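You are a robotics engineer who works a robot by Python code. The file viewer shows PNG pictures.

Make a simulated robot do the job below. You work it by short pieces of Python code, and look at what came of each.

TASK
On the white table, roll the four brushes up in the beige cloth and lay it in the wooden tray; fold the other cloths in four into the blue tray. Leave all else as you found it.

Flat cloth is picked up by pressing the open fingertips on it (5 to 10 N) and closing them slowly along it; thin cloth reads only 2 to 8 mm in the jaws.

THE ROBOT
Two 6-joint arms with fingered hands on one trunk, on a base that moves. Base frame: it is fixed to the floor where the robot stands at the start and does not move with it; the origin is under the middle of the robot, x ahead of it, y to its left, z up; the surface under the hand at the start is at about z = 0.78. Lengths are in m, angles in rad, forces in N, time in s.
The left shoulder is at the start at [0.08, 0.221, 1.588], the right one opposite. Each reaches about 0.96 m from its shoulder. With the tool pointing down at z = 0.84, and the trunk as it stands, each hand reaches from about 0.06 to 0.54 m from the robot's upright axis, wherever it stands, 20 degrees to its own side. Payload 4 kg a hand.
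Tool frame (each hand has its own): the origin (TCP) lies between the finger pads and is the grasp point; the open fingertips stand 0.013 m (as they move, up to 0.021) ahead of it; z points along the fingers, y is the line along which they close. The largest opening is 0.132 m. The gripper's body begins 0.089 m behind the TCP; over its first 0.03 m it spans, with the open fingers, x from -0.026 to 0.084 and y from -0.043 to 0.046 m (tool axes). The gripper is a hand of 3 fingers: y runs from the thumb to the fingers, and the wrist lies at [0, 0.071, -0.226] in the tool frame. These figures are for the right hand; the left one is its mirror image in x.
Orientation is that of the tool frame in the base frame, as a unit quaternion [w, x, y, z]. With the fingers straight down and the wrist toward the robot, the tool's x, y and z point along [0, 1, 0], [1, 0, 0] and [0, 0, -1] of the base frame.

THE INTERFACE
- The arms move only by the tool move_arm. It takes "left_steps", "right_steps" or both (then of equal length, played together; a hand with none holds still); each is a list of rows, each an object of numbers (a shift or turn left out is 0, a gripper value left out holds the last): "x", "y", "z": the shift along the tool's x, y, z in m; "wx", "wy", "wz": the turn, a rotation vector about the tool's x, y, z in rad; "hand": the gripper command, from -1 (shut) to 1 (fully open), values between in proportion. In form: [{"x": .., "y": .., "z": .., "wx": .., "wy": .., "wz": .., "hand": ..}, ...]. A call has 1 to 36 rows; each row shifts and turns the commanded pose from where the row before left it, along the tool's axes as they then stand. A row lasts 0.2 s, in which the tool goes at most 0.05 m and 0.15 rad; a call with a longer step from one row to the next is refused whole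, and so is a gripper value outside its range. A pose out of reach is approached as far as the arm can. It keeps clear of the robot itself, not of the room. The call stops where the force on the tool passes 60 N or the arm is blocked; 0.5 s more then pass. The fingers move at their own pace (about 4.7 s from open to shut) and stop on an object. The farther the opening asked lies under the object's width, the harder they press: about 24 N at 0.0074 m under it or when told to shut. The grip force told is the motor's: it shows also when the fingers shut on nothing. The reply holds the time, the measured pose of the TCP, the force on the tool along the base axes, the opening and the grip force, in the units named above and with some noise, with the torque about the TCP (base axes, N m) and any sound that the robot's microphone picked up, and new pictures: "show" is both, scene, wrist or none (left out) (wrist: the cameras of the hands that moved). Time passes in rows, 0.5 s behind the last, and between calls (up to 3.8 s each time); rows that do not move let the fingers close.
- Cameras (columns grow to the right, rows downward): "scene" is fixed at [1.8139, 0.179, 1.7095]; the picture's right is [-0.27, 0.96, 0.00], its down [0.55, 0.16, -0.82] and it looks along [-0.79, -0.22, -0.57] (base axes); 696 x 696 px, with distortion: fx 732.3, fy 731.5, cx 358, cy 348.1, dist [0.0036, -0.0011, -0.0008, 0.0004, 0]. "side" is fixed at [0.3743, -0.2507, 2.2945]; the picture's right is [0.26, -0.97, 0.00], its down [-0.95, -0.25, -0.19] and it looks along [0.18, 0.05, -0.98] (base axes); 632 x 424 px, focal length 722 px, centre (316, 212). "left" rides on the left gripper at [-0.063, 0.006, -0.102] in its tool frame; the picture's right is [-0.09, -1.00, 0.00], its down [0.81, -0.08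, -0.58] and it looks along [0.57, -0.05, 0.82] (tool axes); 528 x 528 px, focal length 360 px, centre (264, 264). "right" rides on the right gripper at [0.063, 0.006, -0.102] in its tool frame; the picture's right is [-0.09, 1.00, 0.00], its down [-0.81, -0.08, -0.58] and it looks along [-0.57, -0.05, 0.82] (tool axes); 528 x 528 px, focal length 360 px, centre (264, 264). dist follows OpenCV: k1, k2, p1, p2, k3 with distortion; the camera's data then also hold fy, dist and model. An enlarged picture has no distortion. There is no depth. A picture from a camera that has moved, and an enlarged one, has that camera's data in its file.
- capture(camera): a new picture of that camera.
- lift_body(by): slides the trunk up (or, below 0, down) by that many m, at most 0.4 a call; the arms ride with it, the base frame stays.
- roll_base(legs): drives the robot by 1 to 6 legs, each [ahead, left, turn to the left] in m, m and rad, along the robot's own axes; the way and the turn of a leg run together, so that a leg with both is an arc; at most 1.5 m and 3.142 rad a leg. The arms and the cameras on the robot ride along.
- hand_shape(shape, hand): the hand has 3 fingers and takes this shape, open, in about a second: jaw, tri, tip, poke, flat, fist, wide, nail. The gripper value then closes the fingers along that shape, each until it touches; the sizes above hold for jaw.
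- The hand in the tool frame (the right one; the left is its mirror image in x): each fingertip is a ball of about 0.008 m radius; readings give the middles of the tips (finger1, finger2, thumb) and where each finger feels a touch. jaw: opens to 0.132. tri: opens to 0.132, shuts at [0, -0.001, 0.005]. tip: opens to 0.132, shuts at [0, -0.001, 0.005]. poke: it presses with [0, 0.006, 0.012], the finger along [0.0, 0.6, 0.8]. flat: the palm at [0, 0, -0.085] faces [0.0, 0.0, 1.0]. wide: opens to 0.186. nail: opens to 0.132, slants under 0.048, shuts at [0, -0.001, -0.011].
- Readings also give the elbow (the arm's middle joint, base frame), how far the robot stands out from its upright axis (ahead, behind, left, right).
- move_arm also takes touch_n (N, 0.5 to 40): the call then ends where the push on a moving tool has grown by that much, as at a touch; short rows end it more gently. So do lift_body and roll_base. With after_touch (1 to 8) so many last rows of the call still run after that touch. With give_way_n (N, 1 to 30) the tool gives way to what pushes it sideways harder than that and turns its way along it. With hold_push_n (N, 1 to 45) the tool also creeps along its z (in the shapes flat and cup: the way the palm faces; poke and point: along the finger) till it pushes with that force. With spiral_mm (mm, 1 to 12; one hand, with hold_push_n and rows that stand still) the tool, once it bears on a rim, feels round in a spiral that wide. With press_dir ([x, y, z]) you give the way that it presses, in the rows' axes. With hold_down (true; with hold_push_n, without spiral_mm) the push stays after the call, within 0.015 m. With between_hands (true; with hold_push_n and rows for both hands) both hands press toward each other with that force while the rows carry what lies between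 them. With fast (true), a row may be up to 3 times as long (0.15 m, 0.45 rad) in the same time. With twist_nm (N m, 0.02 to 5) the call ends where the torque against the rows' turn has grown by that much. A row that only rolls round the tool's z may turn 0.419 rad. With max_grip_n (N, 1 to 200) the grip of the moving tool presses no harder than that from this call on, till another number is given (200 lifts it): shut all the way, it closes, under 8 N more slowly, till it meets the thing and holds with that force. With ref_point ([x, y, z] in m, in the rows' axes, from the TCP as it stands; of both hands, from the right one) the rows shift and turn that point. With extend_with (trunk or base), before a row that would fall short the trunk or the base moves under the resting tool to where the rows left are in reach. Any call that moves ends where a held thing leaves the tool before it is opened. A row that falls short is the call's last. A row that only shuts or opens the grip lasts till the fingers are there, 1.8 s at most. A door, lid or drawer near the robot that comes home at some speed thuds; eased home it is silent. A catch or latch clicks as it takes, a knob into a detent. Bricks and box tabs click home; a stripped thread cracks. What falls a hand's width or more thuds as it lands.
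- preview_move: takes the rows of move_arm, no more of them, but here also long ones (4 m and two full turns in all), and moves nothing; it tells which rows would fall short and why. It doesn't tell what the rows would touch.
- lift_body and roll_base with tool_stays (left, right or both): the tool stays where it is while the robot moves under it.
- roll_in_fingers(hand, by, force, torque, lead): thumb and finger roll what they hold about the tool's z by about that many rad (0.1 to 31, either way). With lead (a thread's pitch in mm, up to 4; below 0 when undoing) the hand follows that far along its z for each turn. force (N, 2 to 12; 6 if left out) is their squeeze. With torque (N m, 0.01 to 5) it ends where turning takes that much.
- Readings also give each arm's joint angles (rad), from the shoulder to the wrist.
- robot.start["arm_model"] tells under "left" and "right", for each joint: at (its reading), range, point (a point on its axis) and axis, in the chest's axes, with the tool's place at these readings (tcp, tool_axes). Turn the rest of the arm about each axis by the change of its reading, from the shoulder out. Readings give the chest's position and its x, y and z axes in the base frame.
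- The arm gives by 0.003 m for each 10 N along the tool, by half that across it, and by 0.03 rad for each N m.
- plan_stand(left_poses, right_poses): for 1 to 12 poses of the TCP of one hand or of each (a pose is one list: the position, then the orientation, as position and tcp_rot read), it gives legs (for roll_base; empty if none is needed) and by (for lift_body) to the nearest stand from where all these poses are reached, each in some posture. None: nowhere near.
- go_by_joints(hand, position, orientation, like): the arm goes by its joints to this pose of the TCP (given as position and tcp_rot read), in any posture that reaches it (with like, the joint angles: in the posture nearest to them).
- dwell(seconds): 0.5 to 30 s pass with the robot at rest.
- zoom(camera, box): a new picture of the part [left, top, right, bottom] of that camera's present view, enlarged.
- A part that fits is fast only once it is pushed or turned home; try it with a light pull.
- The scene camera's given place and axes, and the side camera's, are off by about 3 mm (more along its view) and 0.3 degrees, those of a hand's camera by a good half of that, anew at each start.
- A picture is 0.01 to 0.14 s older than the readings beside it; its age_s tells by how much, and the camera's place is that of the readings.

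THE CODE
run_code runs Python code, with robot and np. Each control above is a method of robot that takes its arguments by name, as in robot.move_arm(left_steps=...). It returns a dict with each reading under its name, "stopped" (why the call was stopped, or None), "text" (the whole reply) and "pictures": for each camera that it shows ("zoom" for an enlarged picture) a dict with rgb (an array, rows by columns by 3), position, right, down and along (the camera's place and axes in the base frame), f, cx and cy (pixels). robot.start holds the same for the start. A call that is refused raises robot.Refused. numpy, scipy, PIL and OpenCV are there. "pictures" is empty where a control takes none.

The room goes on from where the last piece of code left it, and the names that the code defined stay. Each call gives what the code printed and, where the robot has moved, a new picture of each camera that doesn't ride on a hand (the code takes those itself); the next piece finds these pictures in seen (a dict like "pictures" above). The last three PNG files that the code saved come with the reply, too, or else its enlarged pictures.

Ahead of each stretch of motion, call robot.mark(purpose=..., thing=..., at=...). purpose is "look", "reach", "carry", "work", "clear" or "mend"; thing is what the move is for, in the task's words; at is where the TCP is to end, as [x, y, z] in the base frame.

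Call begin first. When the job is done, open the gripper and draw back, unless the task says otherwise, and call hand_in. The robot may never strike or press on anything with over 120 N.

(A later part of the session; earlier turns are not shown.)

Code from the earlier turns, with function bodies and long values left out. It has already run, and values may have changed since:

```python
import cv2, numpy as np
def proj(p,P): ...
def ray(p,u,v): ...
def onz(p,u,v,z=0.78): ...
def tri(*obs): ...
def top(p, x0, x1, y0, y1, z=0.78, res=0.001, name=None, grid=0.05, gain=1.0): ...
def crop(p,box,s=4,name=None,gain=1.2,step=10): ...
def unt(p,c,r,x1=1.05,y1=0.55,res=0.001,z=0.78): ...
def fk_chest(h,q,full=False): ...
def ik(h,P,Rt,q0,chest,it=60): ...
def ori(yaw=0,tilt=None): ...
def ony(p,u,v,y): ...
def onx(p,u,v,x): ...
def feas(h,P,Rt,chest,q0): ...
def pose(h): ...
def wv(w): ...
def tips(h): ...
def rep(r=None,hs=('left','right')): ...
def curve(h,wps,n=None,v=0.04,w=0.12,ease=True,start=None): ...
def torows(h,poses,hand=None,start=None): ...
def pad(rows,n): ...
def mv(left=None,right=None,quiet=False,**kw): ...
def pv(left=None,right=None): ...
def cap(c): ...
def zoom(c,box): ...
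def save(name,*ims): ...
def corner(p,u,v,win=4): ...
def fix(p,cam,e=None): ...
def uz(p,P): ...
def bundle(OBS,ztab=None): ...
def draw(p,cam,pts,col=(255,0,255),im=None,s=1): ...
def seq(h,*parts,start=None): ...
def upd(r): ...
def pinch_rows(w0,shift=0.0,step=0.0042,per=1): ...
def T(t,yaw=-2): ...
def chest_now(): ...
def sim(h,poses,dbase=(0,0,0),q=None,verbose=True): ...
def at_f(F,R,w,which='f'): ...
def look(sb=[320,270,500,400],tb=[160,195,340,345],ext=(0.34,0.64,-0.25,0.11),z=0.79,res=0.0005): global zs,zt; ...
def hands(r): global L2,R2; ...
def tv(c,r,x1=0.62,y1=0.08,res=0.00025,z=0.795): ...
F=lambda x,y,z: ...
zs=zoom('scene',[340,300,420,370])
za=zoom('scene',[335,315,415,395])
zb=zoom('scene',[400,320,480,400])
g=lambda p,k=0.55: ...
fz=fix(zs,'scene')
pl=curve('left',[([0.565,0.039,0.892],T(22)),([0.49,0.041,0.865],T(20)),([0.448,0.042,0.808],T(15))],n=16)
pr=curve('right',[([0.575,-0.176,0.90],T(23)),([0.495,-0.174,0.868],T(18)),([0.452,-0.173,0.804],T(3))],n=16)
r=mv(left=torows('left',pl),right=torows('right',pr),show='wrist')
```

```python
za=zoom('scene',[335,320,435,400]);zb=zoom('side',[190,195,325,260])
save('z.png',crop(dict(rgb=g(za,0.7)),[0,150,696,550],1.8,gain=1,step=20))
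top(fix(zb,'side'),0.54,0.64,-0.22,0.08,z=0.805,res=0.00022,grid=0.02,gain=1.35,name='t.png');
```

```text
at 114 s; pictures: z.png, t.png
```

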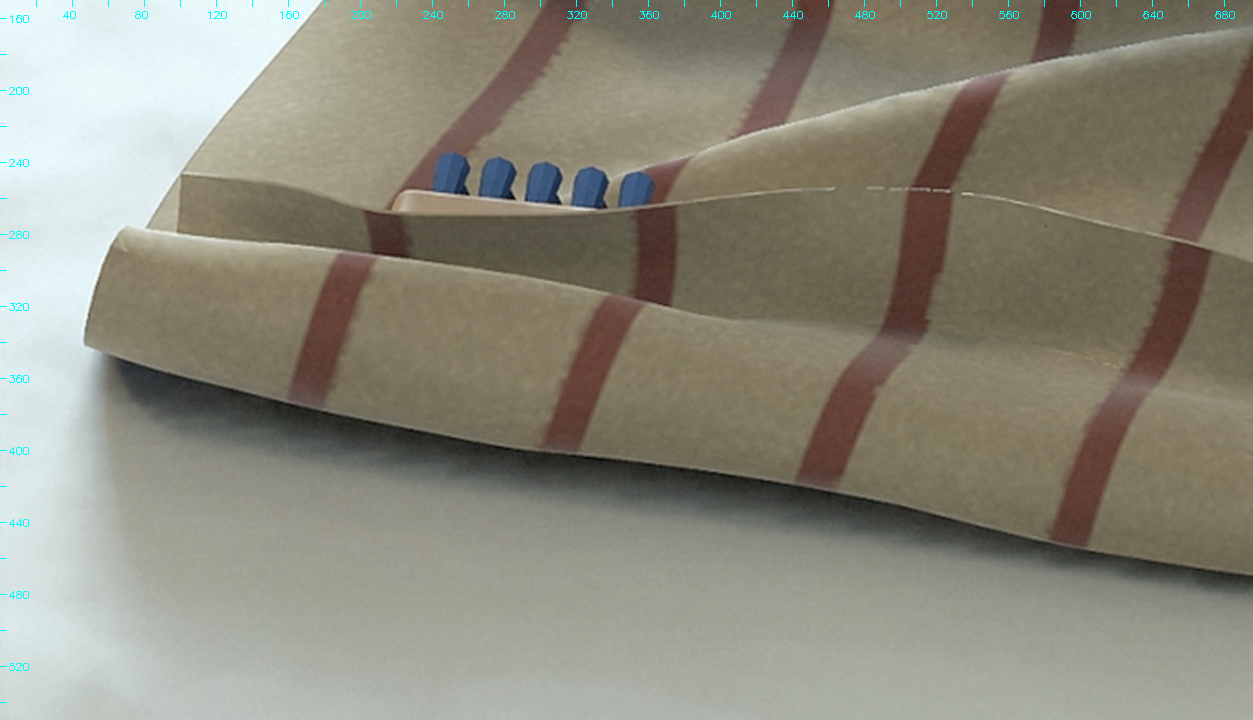

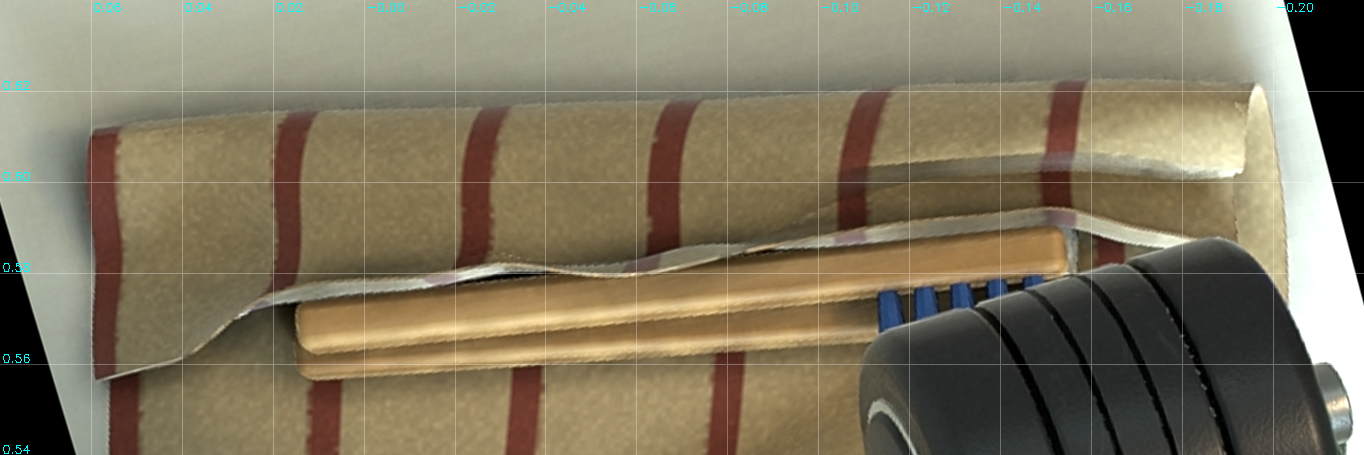

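```python
ft=fix(zb,'side');fz=fix(za,'scene')
tv2=lambda c,r: tuple(proj(ft,[0.64-r*0.00022,0.08-c*0.00022,0.805]))
for n,a,b in [('s3',(440,276),(661,286)),('s4',(643,260),(517,255)),('s5',(852,233),(365,266)),('s6',(1058,210),(214,267)),('blue head',(1062,235),(222,256)),('bristle tip',(890,328),(352,250))]:
    print(n,tri((ft,*tv2(*a)),(fz,*b)))
print('dip s4',onx(fz,503,335,0.585),onx(fz,503,335,0.59),'hump s5',onx(fz,345,315,0.605),'hump s6',onx(fz,200,292,0.608))
```

```text
s3 (array([ 0.5774, -0.019 ,  0.8191]), [4.167526257376745e-05, 4.167526257380381e-05])
s4 (array([ 0.5801, -0.0633,  0.8235]), [0.0005163417278379746, 0.0005163417278380023])
s5 (array([ 0.5872, -0.1082,  0.8154]), [0.00022086535218333755, 0.00022086535218342223])
s6 (array([ 0.5932, -0.1534,  0.8101]), [0.00036141537957080547, 0.000361415379570737])
blue head (array([ 0.5874, -0.1535,  0.8103]), [0.0005492678522192517, 0.000549267852219113])
bristle tip (array([ 0.5678, -0.1164,  0.8066]), [0.00043224916990044544, 0.00043224916990044674])
dip s4 [ 0.585  -0.0649  0.7968] [ 0.59   -0.0639  0.8005] hump s5 [ 0.605  -0.1096  0.8092] hump s6 [ 0.608  -0.1541  0.8108]
at 114 s; pictures: none, as the robot has not moved
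```

```python
robot.mark(purpose='mend',thing='beige cloth',at=[0.598,-0.064,0.82])
Rb=ori(4)
rr=seq('right',(None,3,wv(0.022)),([([0.456,-0.172,0.83],None),([0.54,-0.11,0.852],T(5,2)),([0.586,-0.064,0.845],Rb),([0.588,-0.064,0.828],Rb)],12,None),(None,1,None))
rl=seq('left',([([0.449,0.0425,0.809],T(28))],8,None))
pv(left=rl,right=rr)
r=mv(left=rl,right=rr,show='wrist');hands(r)
```

```text
every row is in reach
left fingertips at the last pose, as now bent (base frame): [[0.451, 0.03, 0.806], [0.453, 0.054, 0.807], [0.442, 0.042, 0.803]]
right fingertips at the last pose, as now bent (base frame): [[0.589, -0.051, 0.822], [0.592, -0.075, 0.822], [0.584, -0.064, 0.824]]
stopped: None | t 118.6 | base [0.2225, -0.0506, -0.007] chest z 1.5524
left [0.4489 0.0423 0.809 ] z [ 0.47 -0.   -0.88] y [ 0.88 -0.03  0.47] F [-0.4, 0.8, 0.5] w 0.0 g 23.7 q [-0.906, -0.475, 0.0, 1.674, 0.159, -1.347, 0.834]
    tips [[0.4513, 0.0303, 0.8057], [0.453, 0.0542, 0.8062], [0.4423, 0.0429, 0.8022]]
right [ 0.5877 -0.0632  0.8275] z [-0. -0. -1.] y [ 1.    0.07 -0.  ] F [-0.4, -0.3, 0.3] w 0.0226 g 0.0 q [-0.541, 0.164, 0.0, 1.114, 0.305, -1.908, 0.471]
    tips [[0.6062, -0.0497, 0.8221], [0.6076, -0.074, 0.8225], [0.5687, -0.0651, 0.8228]]
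at 119 s; pictures: scene, side, h.png
```

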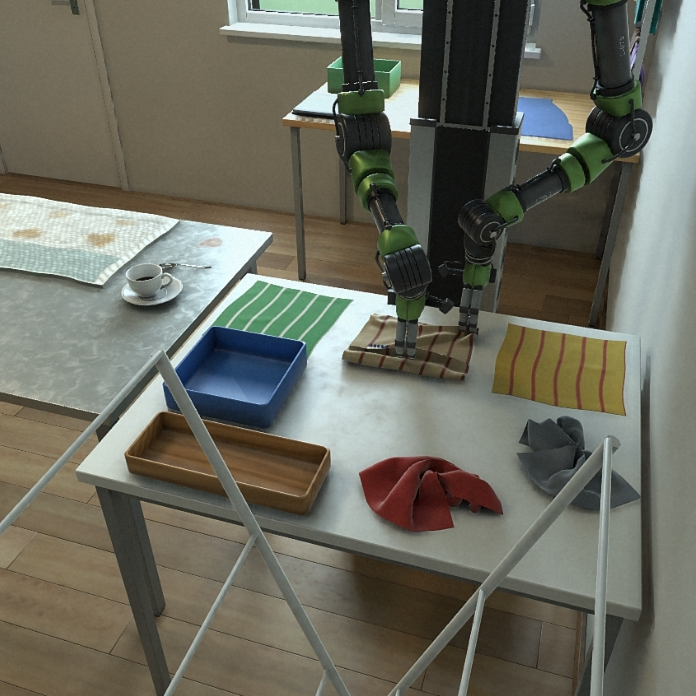

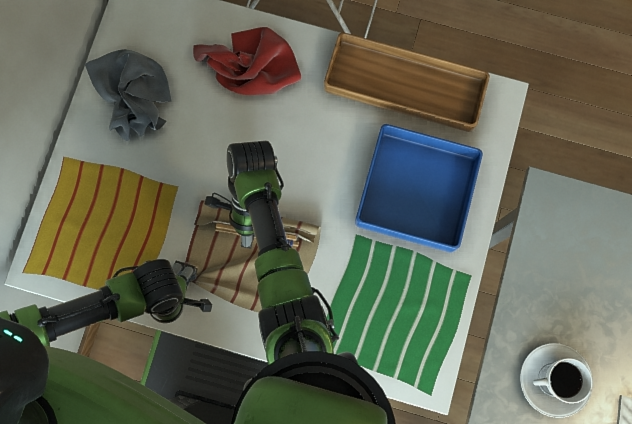

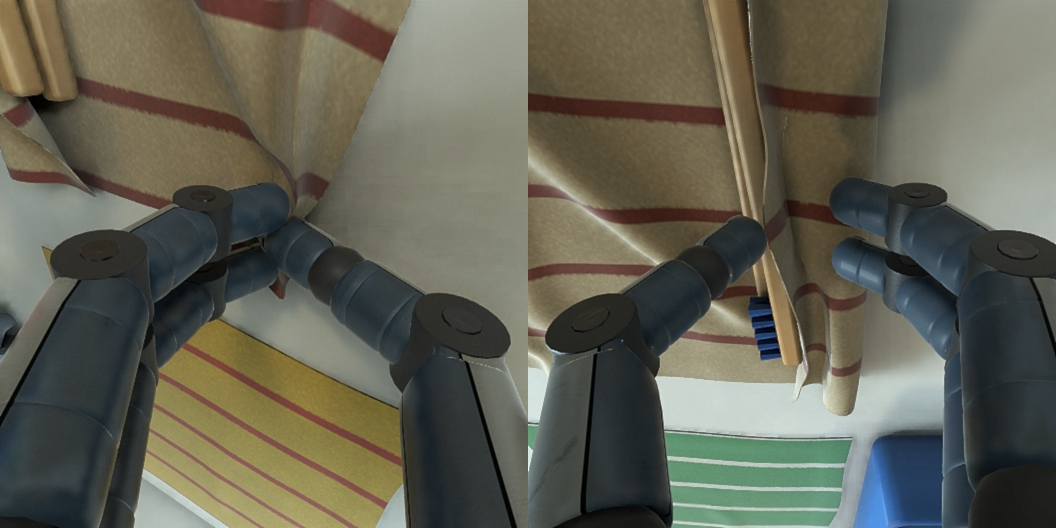

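```python
rr=seq('right',([([0.5865,-0.064,0.8252],Rb)],2,None),([([0.5795,-0.064,0.8252],Rb)],5,-1.0),(None,2,None))
r=mv(right=rr,show='wrist');A=r['pictures']['right']['rgb']
rr=seq('right',([([0.581,-0.064,0.842],T(6,4))],5,None))
r=mv(right=rr,show='wrist');R2=r['pictures']['right'];save('h.png',A,R2['rgb']);look(sb=[325,290,495,410],ext=(0.40,0.70,-0.25,0.11),tb=[165,180,345,320])
```

```text
stopped: None | t 120.6 | base [0.2225, -0.0506, -0.007] chest z 1.5524
right [ 0.5791 -0.0638  0.8252] z [-0.01  0.   -1.  ] y [ 1.    0.07 -0.01] F [-0.2, 0.2, 0.2] w 0.0 g 24.1 q [-0.546, 0.143, 0.0, 1.133, 0.316, -1.904, 0.473]
    tips [[0.5804, -0.0517, 0.8203], [0.5862, -0.075, 0.8193], [0.5743, -0.0644, 0.8211]]
stopped: None | t 122.4 | base [0.2225, -0.0506, -0.007] chest z 1.5524
right [ 0.5815 -0.0639  0.8421] z [ 0.1   0.   -0.99] y [0.99 0.07 0.1 ] F [-0.7, 0.3, 0.0] w 0.0 g 24.3 q [-0.578, 0.063, 0.0, 1.304, 0.279, -1.892, 0.518]
    tips [[0.5825, -0.0519, 0.837], [0.5892, -0.0751, 0.8371], [0.5772, -0.0645, 0.8375]]
at 122 s; pictures: scene, side, h.png, z.png
```

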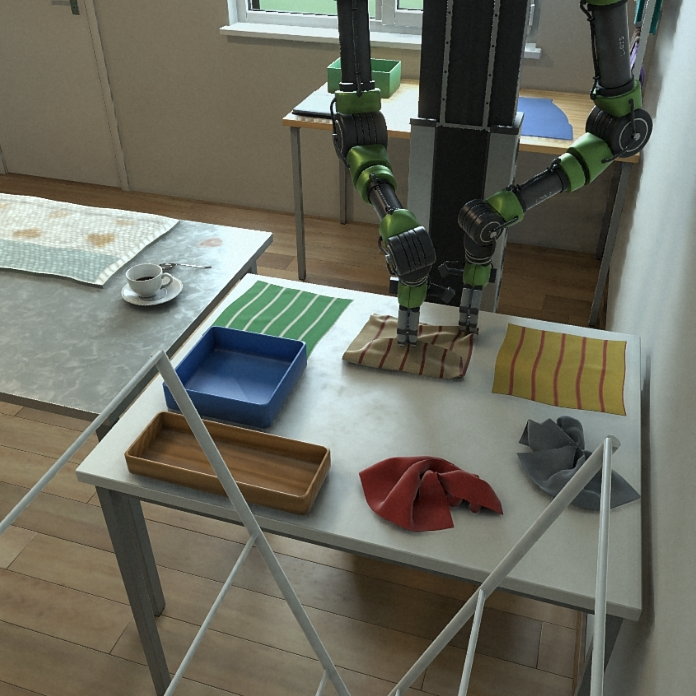

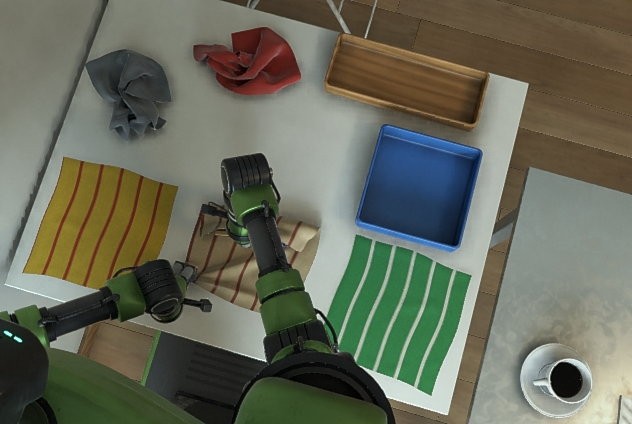

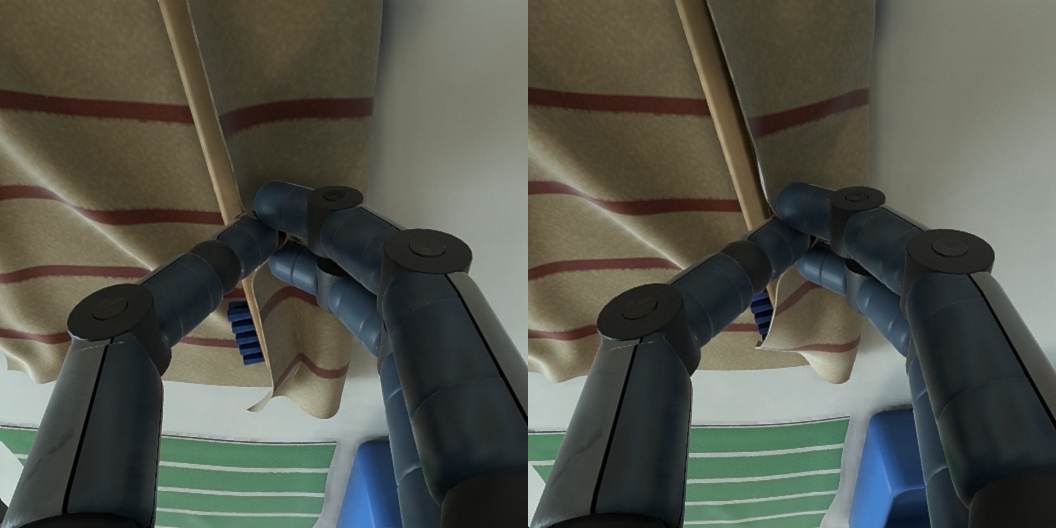

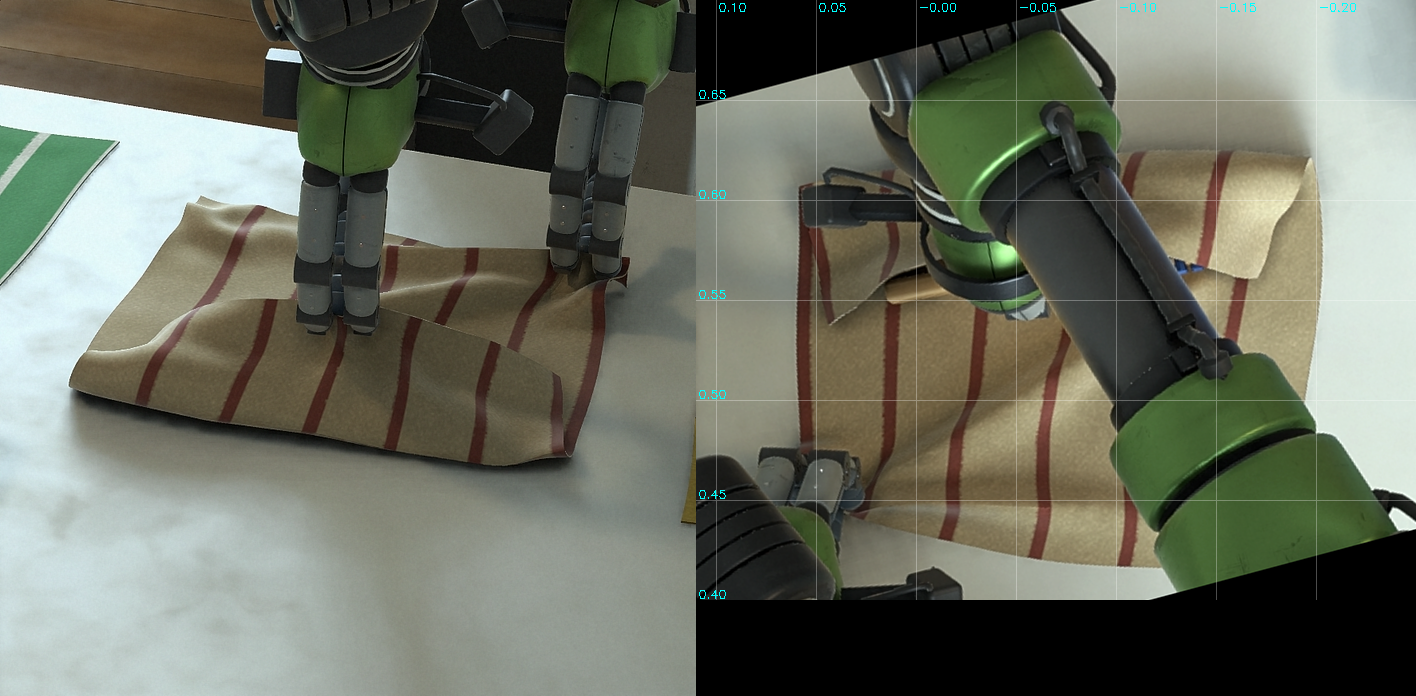

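```python
L2=cap('left');fL=fix(L2,'left');fR=fix(R2,'right')
zb=zoom('side',[195,205,255,245]);ft=fix(zb,'side')
save('z.png',crop(L2,[0,0,200,240],3,gain=1.4,step=20),crop(zb,[0,0,632,424],1.2,gain=1.3,step=40))
for z in (0.795,0.808): print(z,onz(fR,161,2,z),onz(fR,224,222,z),onz(fR,232,330,z))
```

```text
0.795 [0.5518 0.0017 0.795 ] [ 0.5655 -0.0819  0.795 ] [ 0.564  -0.1528  0.795 ]
0.808 [0.5535 0.0015 0.808 ] [ 0.5659 -0.0749  0.808 ] [ 0.5646 -0.1397  0.808 ]
at 122 s; pictures: z.png
```

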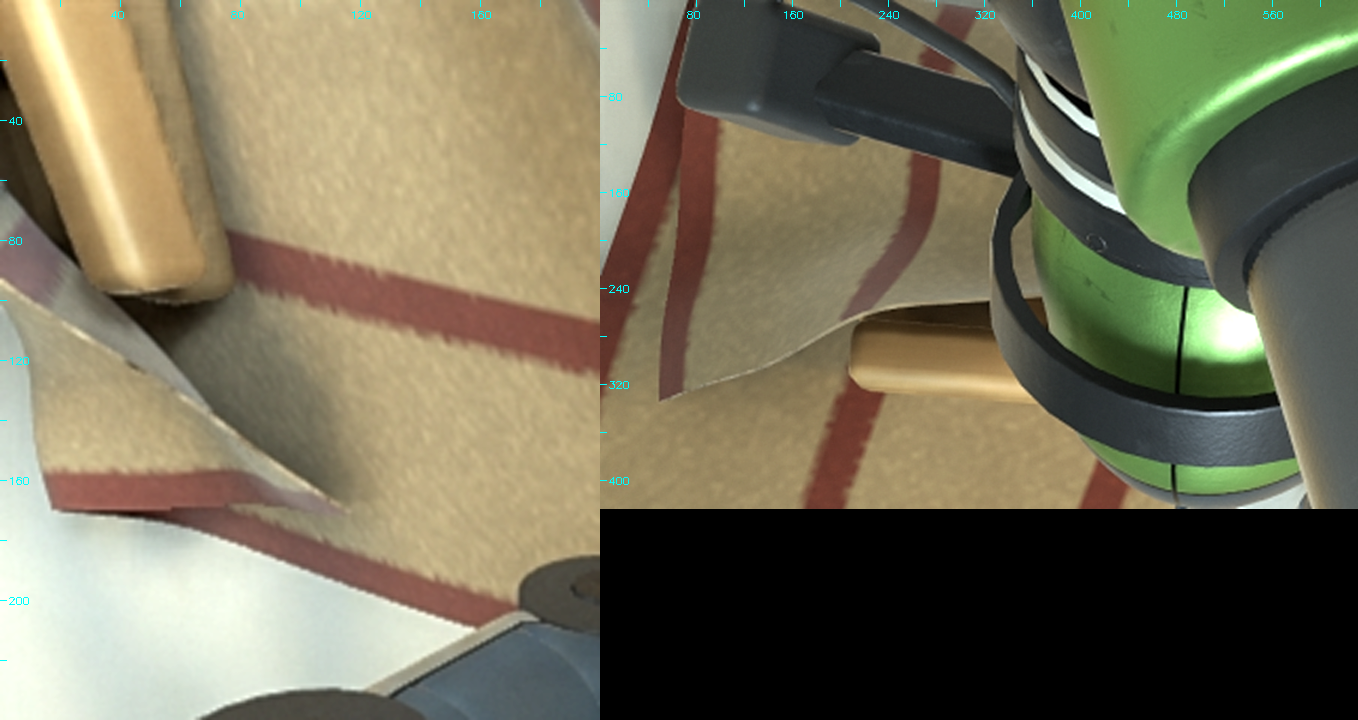

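```python
rr=seq('right',([([0.571,-0.065,0.853],T(10,3)),([0.555,-0.065,0.845],T(16,3)),([0.546,-0.065,0.826],T(22,3))],10,None))
pv(right=rr)
r=mv(right=rr,show='wrist');R2=r['pictures']['right'];L2=cap('left');save('h.png',L2['rgb'],R2['rgb']);look(sb=[325,290,495,410],ext=(0.40,0.70,-0.25,0.11),tb=[165,180,345,320])
```

```text
every row is in reach
right fingertips at the last pose, as now bent (base frame): [[0.548, -0.054, 0.821], [0.554, -0.077, 0.822], [0.543, -0.066, 0.82]]
stopped: None | t 124.8 | base [0.2225, -0.0506, -0.007] chest z 1.5524
right [ 0.5458 -0.0657  0.8261] z [ 0.38 -0.   -0.93] y [0.93 0.05 0.38] F [-0.9, 0.8, 0.4] w 0.0 g 23.5 q [-0.75, -0.15, 0.0, 1.494, 0.183, -1.597, 0.682]
    tips [[0.5484, -0.0538, 0.8215], [0.5543, -0.0771, 0.8233], [0.5429, -0.0662, 0.8205]]
at 125 s; pictures: scene, side, h.png, z.png
```

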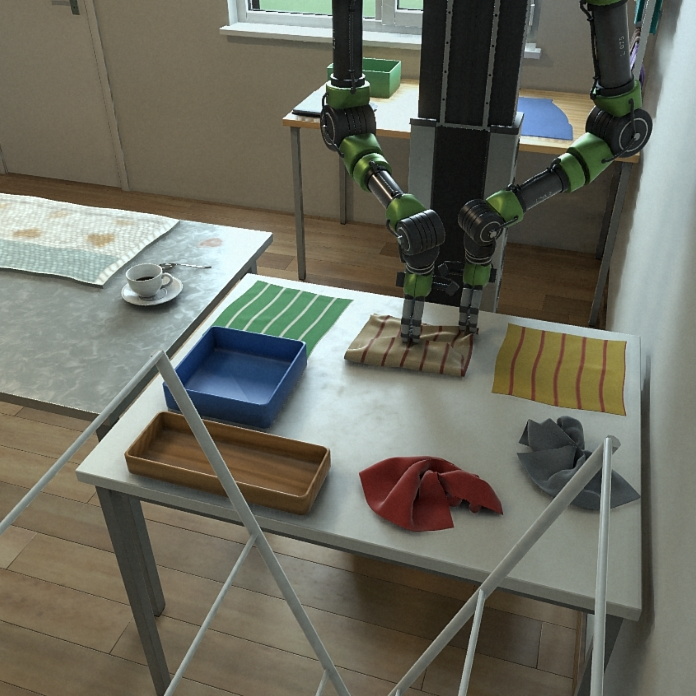

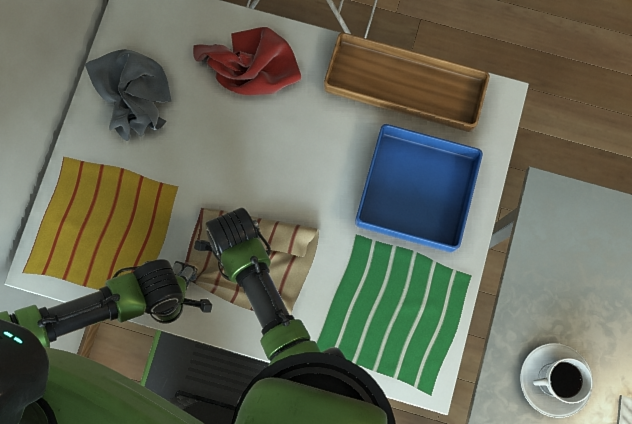

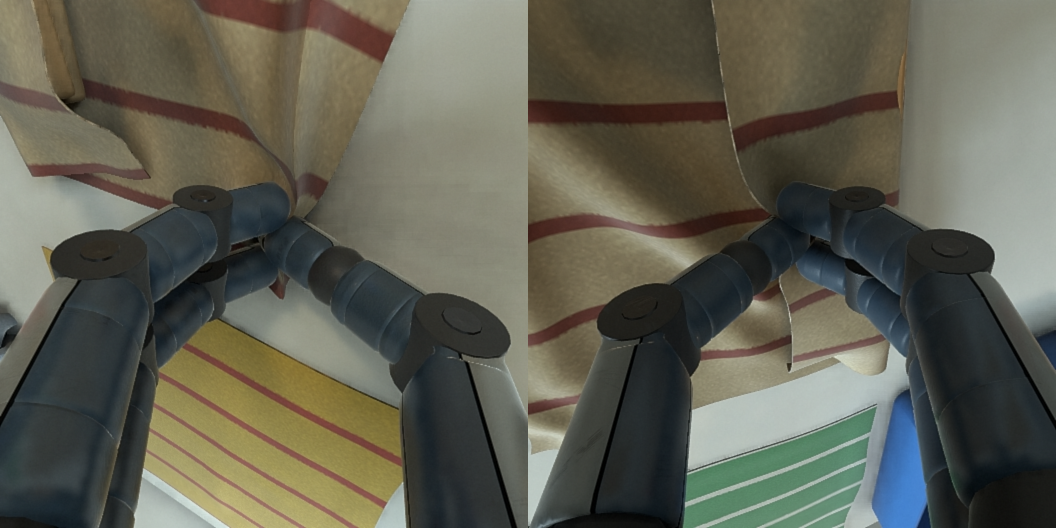

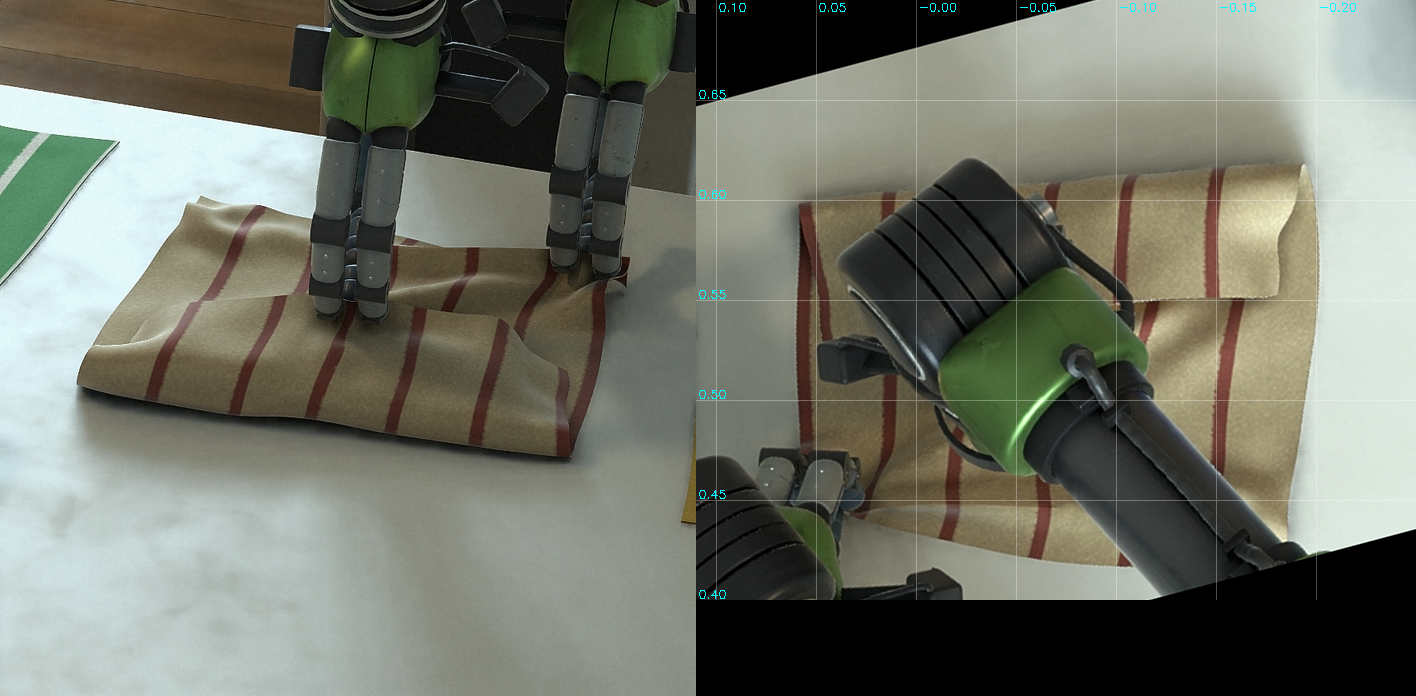

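```python
robot.mark(purpose='reach',thing='beige cloth',at=[0.445,-0.165,0.8])
rr=seq('right',([([0.544,-0.065,0.825],T(22,3))],3,wv(0.02)),([([0.53,-0.075,0.84],T(16,2)),([0.475,-0.14,0.84],T(5,0)),([0.445,-0.163,0.825],ori(0))],10,wv(0.03)))
rl=seq('left',(None,5,None),([([0.455,0.0425,0.806],T(8))],8,None))
r=mv(left=rl,right=rr,show='wrist');hands(r);look(sb=[325,290,495,410],ext=(0.38,0.68,-0.25,0.11),tb=[160,190,340,335])
top(fix(R2,'right'),0.38,0.54,-0.24,-0.10,z=0.784,res=0.0003,grid=0.02,name='t.png',gain=1.2);
```

```text
stopped: None | t 128.5 | base [0.2225, -0.0506, -0.007] chest z 1.5524
left [0.4552 0.0425 0.8062] z [ 0.14  0.   -0.99] y [ 0.99 -0.04  0.14] F [-0.4, 0.0, 0.4] w 0.0 g 23.6 q [-0.604, -0.316, 0.0, 1.564, 0.288, -1.728, 0.552]
    tips [[0.4563, 0.0305, 0.8022], [0.4581, 0.0544, 0.8023], [0.4473, 0.0422, 0.8032]]
right [ 0.4449 -0.1636  0.8245] z [ 0.  0. -1.] y [1. 0. 0.] F [-0.2, 0.4, 0.7] w 0.0307 g 0.0 q [-0.468, -0.311, 0.0, 1.593, 0.304, -1.911, 0.466]
    tips [[0.4684, -0.1515, 0.8193], [0.4676, -0.1765, 0.8199], [0.4214, -0.1642, 0.8198]]
at 129 s; pictures: scene, side, h.png, z.png, t.png
```

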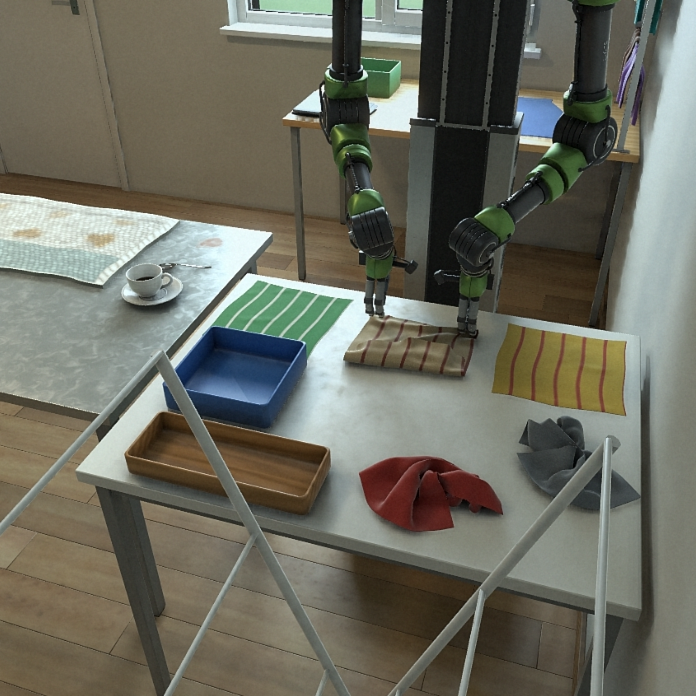

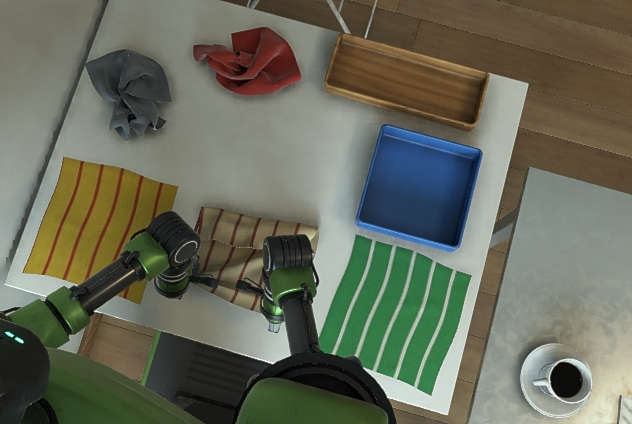

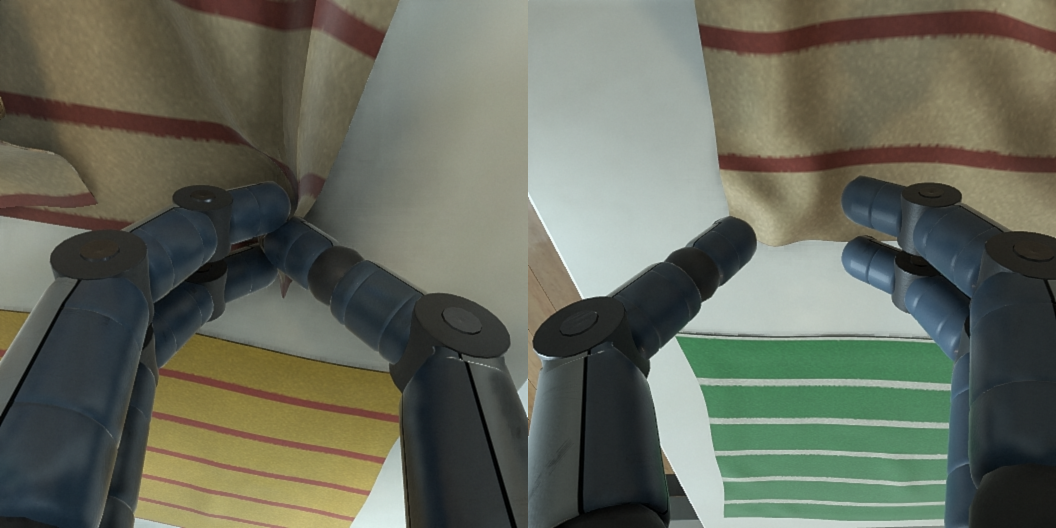

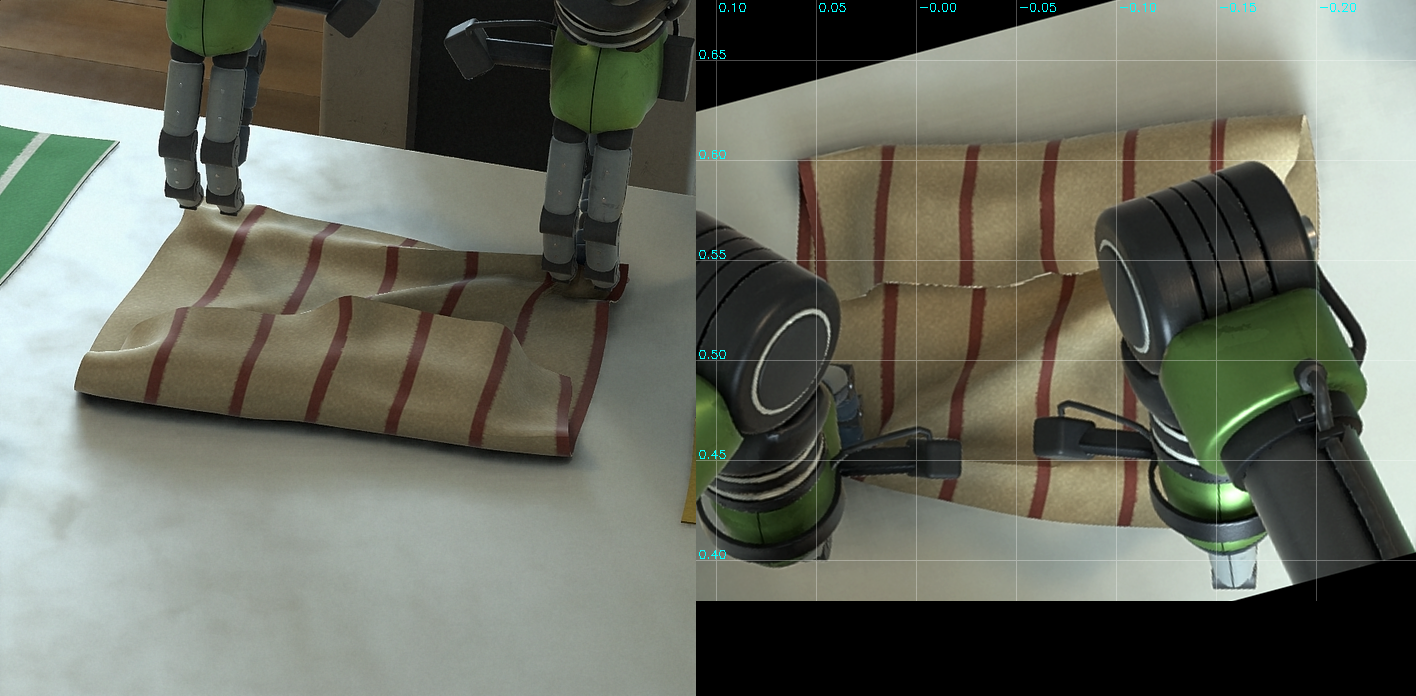

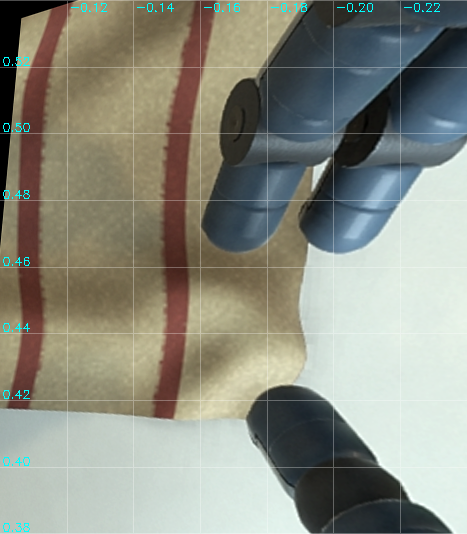

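```python
rr=seq('right',([([0.4425,-0.166,0.7975],ori(0))],5,None))
r=mv(right=rr,quiet=True)
robot.mark(purpose='work',thing='beige cloth',at=[0.64,-0.172,0.803])
rows=[dict(x=0.0)]*5+[dict(y=0.002,hand=-1.0)]*6+[dict(x=0.0)]*2
r=mv(right=rows,hold_push_n=7,show='wrist');A=r['pictures']['right']['rgb']
rl=seq('left',([([0.472,0.042,0.832],T(6,0))],7,None));rr=seq('right',([([0.462,-0.169,0.812],T(2,0)),([0.482,-0.172,0.832],T(6,0))],7,None))
r=mv(left=rl,right=rr,show='wrist');save('h.png',A,r['pictures']['left']['rgb'],r['pictures']['right']['rgb']);look(sb=[325,290,495,410],ext=(0.38,0.68,-0.25,0.11),tb=[160,190,340,335])
```

```text
stopped: None | t 133.1 | base [0.2225, -0.0506, -0.007] chest z 1.5524
right [ 0.4552 -0.1654  0.7956] z [ 0. -0. -1.] y [ 1. -0.  0.] F [-0.6, 1.4, 4.3] w 0.0 g 24.0 q [-0.44, -0.255, 0.0, 1.457, 0.283, -1.841, 0.421]
    tips [[0.4598, -0.1533, 0.7897], [0.4605, -0.177, 0.7904], [0.4476, -0.1654, 0.7909]]
stopped: None | t 135.2 | base [0.2225, -0.0506, -0.007] chest z 1.5524
left [0.4726 0.041  0.8323] z [ 0.11 -0.   -0.99] y [0.99 0.   0.11] F [0.4, -4.4, -0.3] w 0.0 g 23.8 q [-0.539, -0.291, 0.0, 1.623, 0.307, -1.838, 0.552]
    tips [[0.4747, 0.0283, 0.8285], [0.4749, 0.053, 0.8282], [0.4646, 0.0404, 0.8295]]
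right [ 0.4812 -0.171   0.831 ] z [ 0.1   0.   -0.99] y [ 0.99 -0.    0.1 ] F [-0.7, 5.1, 0.3] w 0.0 g 24.6 q [-0.412, -0.3, 0.0, 1.625, 0.236, -1.873, 0.412]
    tips [[0.4864, -0.1589, 0.8256], [0.487, -0.1826, 0.8263], [0.4741, -0.171, 0.8256]]
at 135 s; pictures: scene, side, h.png, z.png
```

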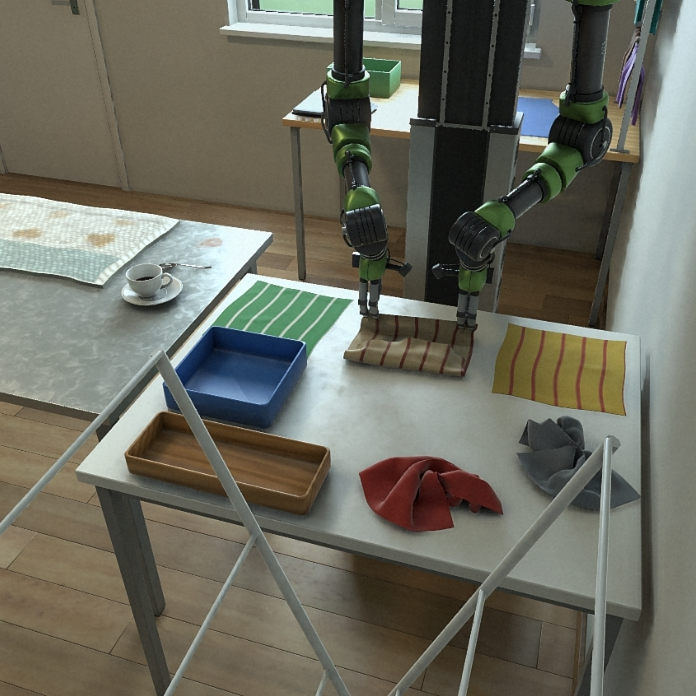

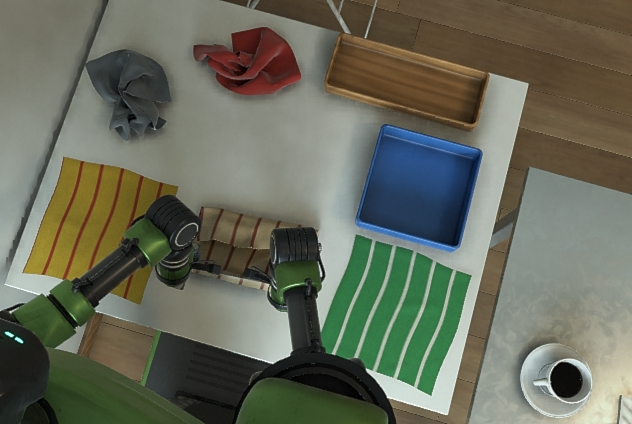

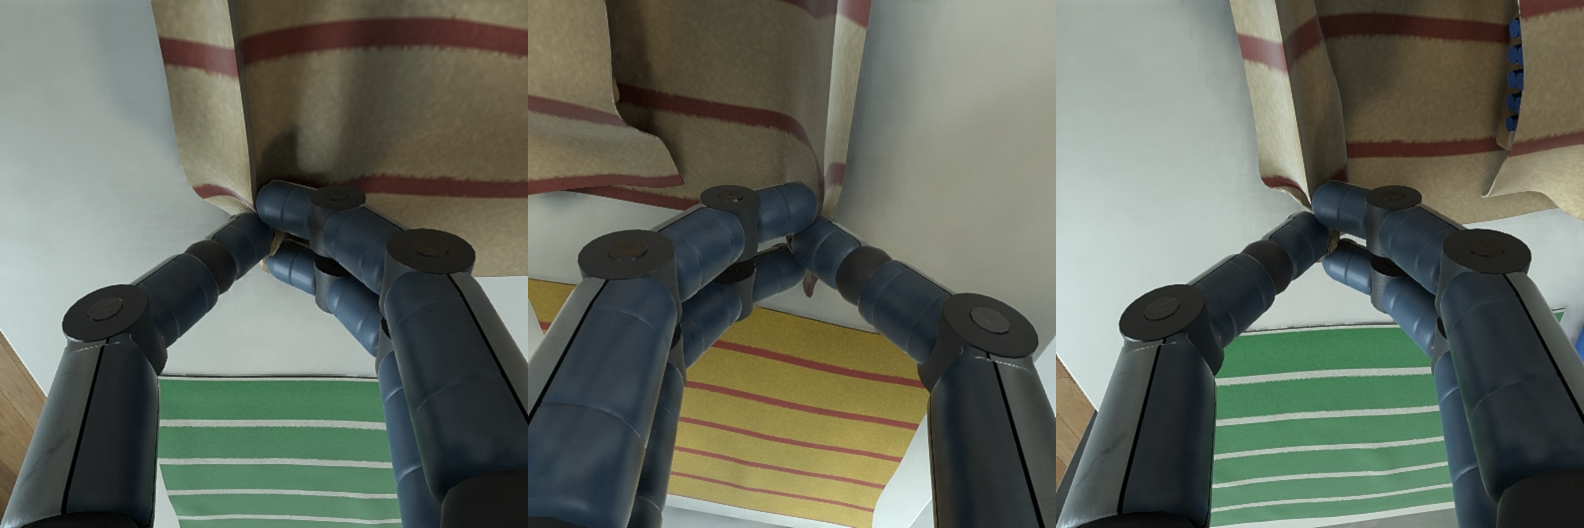

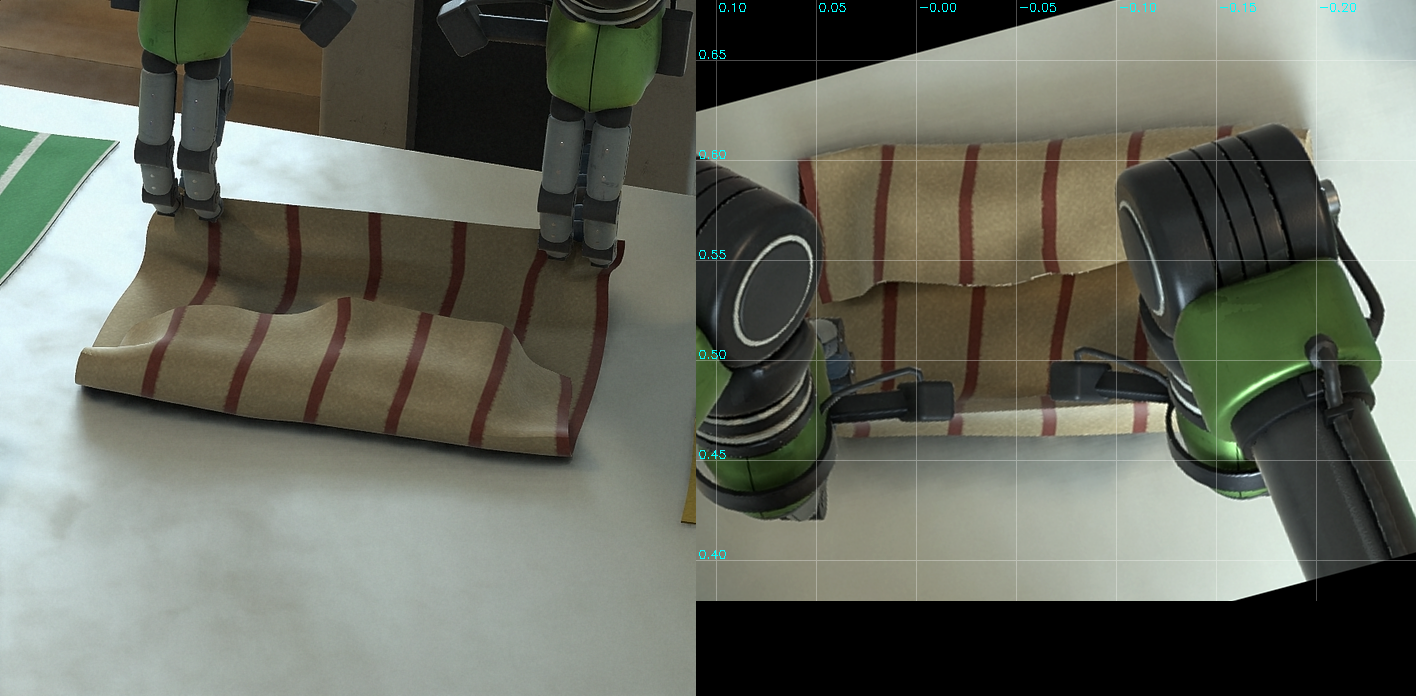

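```python
pl=curve('left',[([0.53,0.040,0.857],T(10,1)),([0.585,0.040,0.852],T(8,2)),([0.626,0.041,0.808],T(-3,3))],n=16);pr=curve('right',[([0.543,-0.168,0.859],T(12,1)),([0.60,-0.168,0.853],T(9,2)),([0.641,-0.167,0.808],T(-3,3))],n=16)
sim('left',pl);sim('right',pr)
r=mv(left=torows('left',pl),right=torows('right',pr),show='wrist');hands(r);look(sb=[325,300,495,420],ext=(0.42,0.72,-0.25,0.11),tb=[170,170,350,310])
```

```text
left elbow y max 0.206 min 0.134, z min 1.18 | wrist y max 0.045 z min 1.03 | err max 0.0002 at 4 | dq max 0.10 | q end [-0.3   0.24  0.    0.92  0.25 -1.88  0.34]
right elbow y max -0.235 min -0.297, z min 1.18 | wrist y max -0.163 z min 1.03 | err max 0.0002 at 5 | dq max 0.11 | q end [-0.25  0.29  0.    0.86  0.14 -1.89  0.18]
stopped: None | t 139.0 | base [0.2225, -0.0506, -0.007] chest z 1.5524
left [0.626  0.0419 0.8074] z [-0.05  0.   -1.  ] y [ 1.    0.06 -0.05] F [0.3, -2.2, 0.2] w 0.0 g 24.1 q [-0.297, 0.225, 0.0, 0.953, 0.251, -1.887, 0.349]
    tips [[0.6282, 0.0293, 0.8033], [0.627, 0.054, 0.8031], [0.6178, 0.0409, 0.8059]]
right [ 0.6411 -0.1678  0.8076] z [-0.05  0.   -1.  ] y [ 1.    0.05 -0.05] F [-1.0, 2.6, 1.3] w 0.0 g 23.9 q [-0.251, 0.265, 0.0, 0.899, 0.141, -1.899, 0.185]
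    tips [[0.6447, -0.1555, 0.8015], [0.6467, -0.1791, 0.8021], [0.6333, -0.1682, 0.8033]]
at 139 s; pictures: scene, side, h.png, z.png
```

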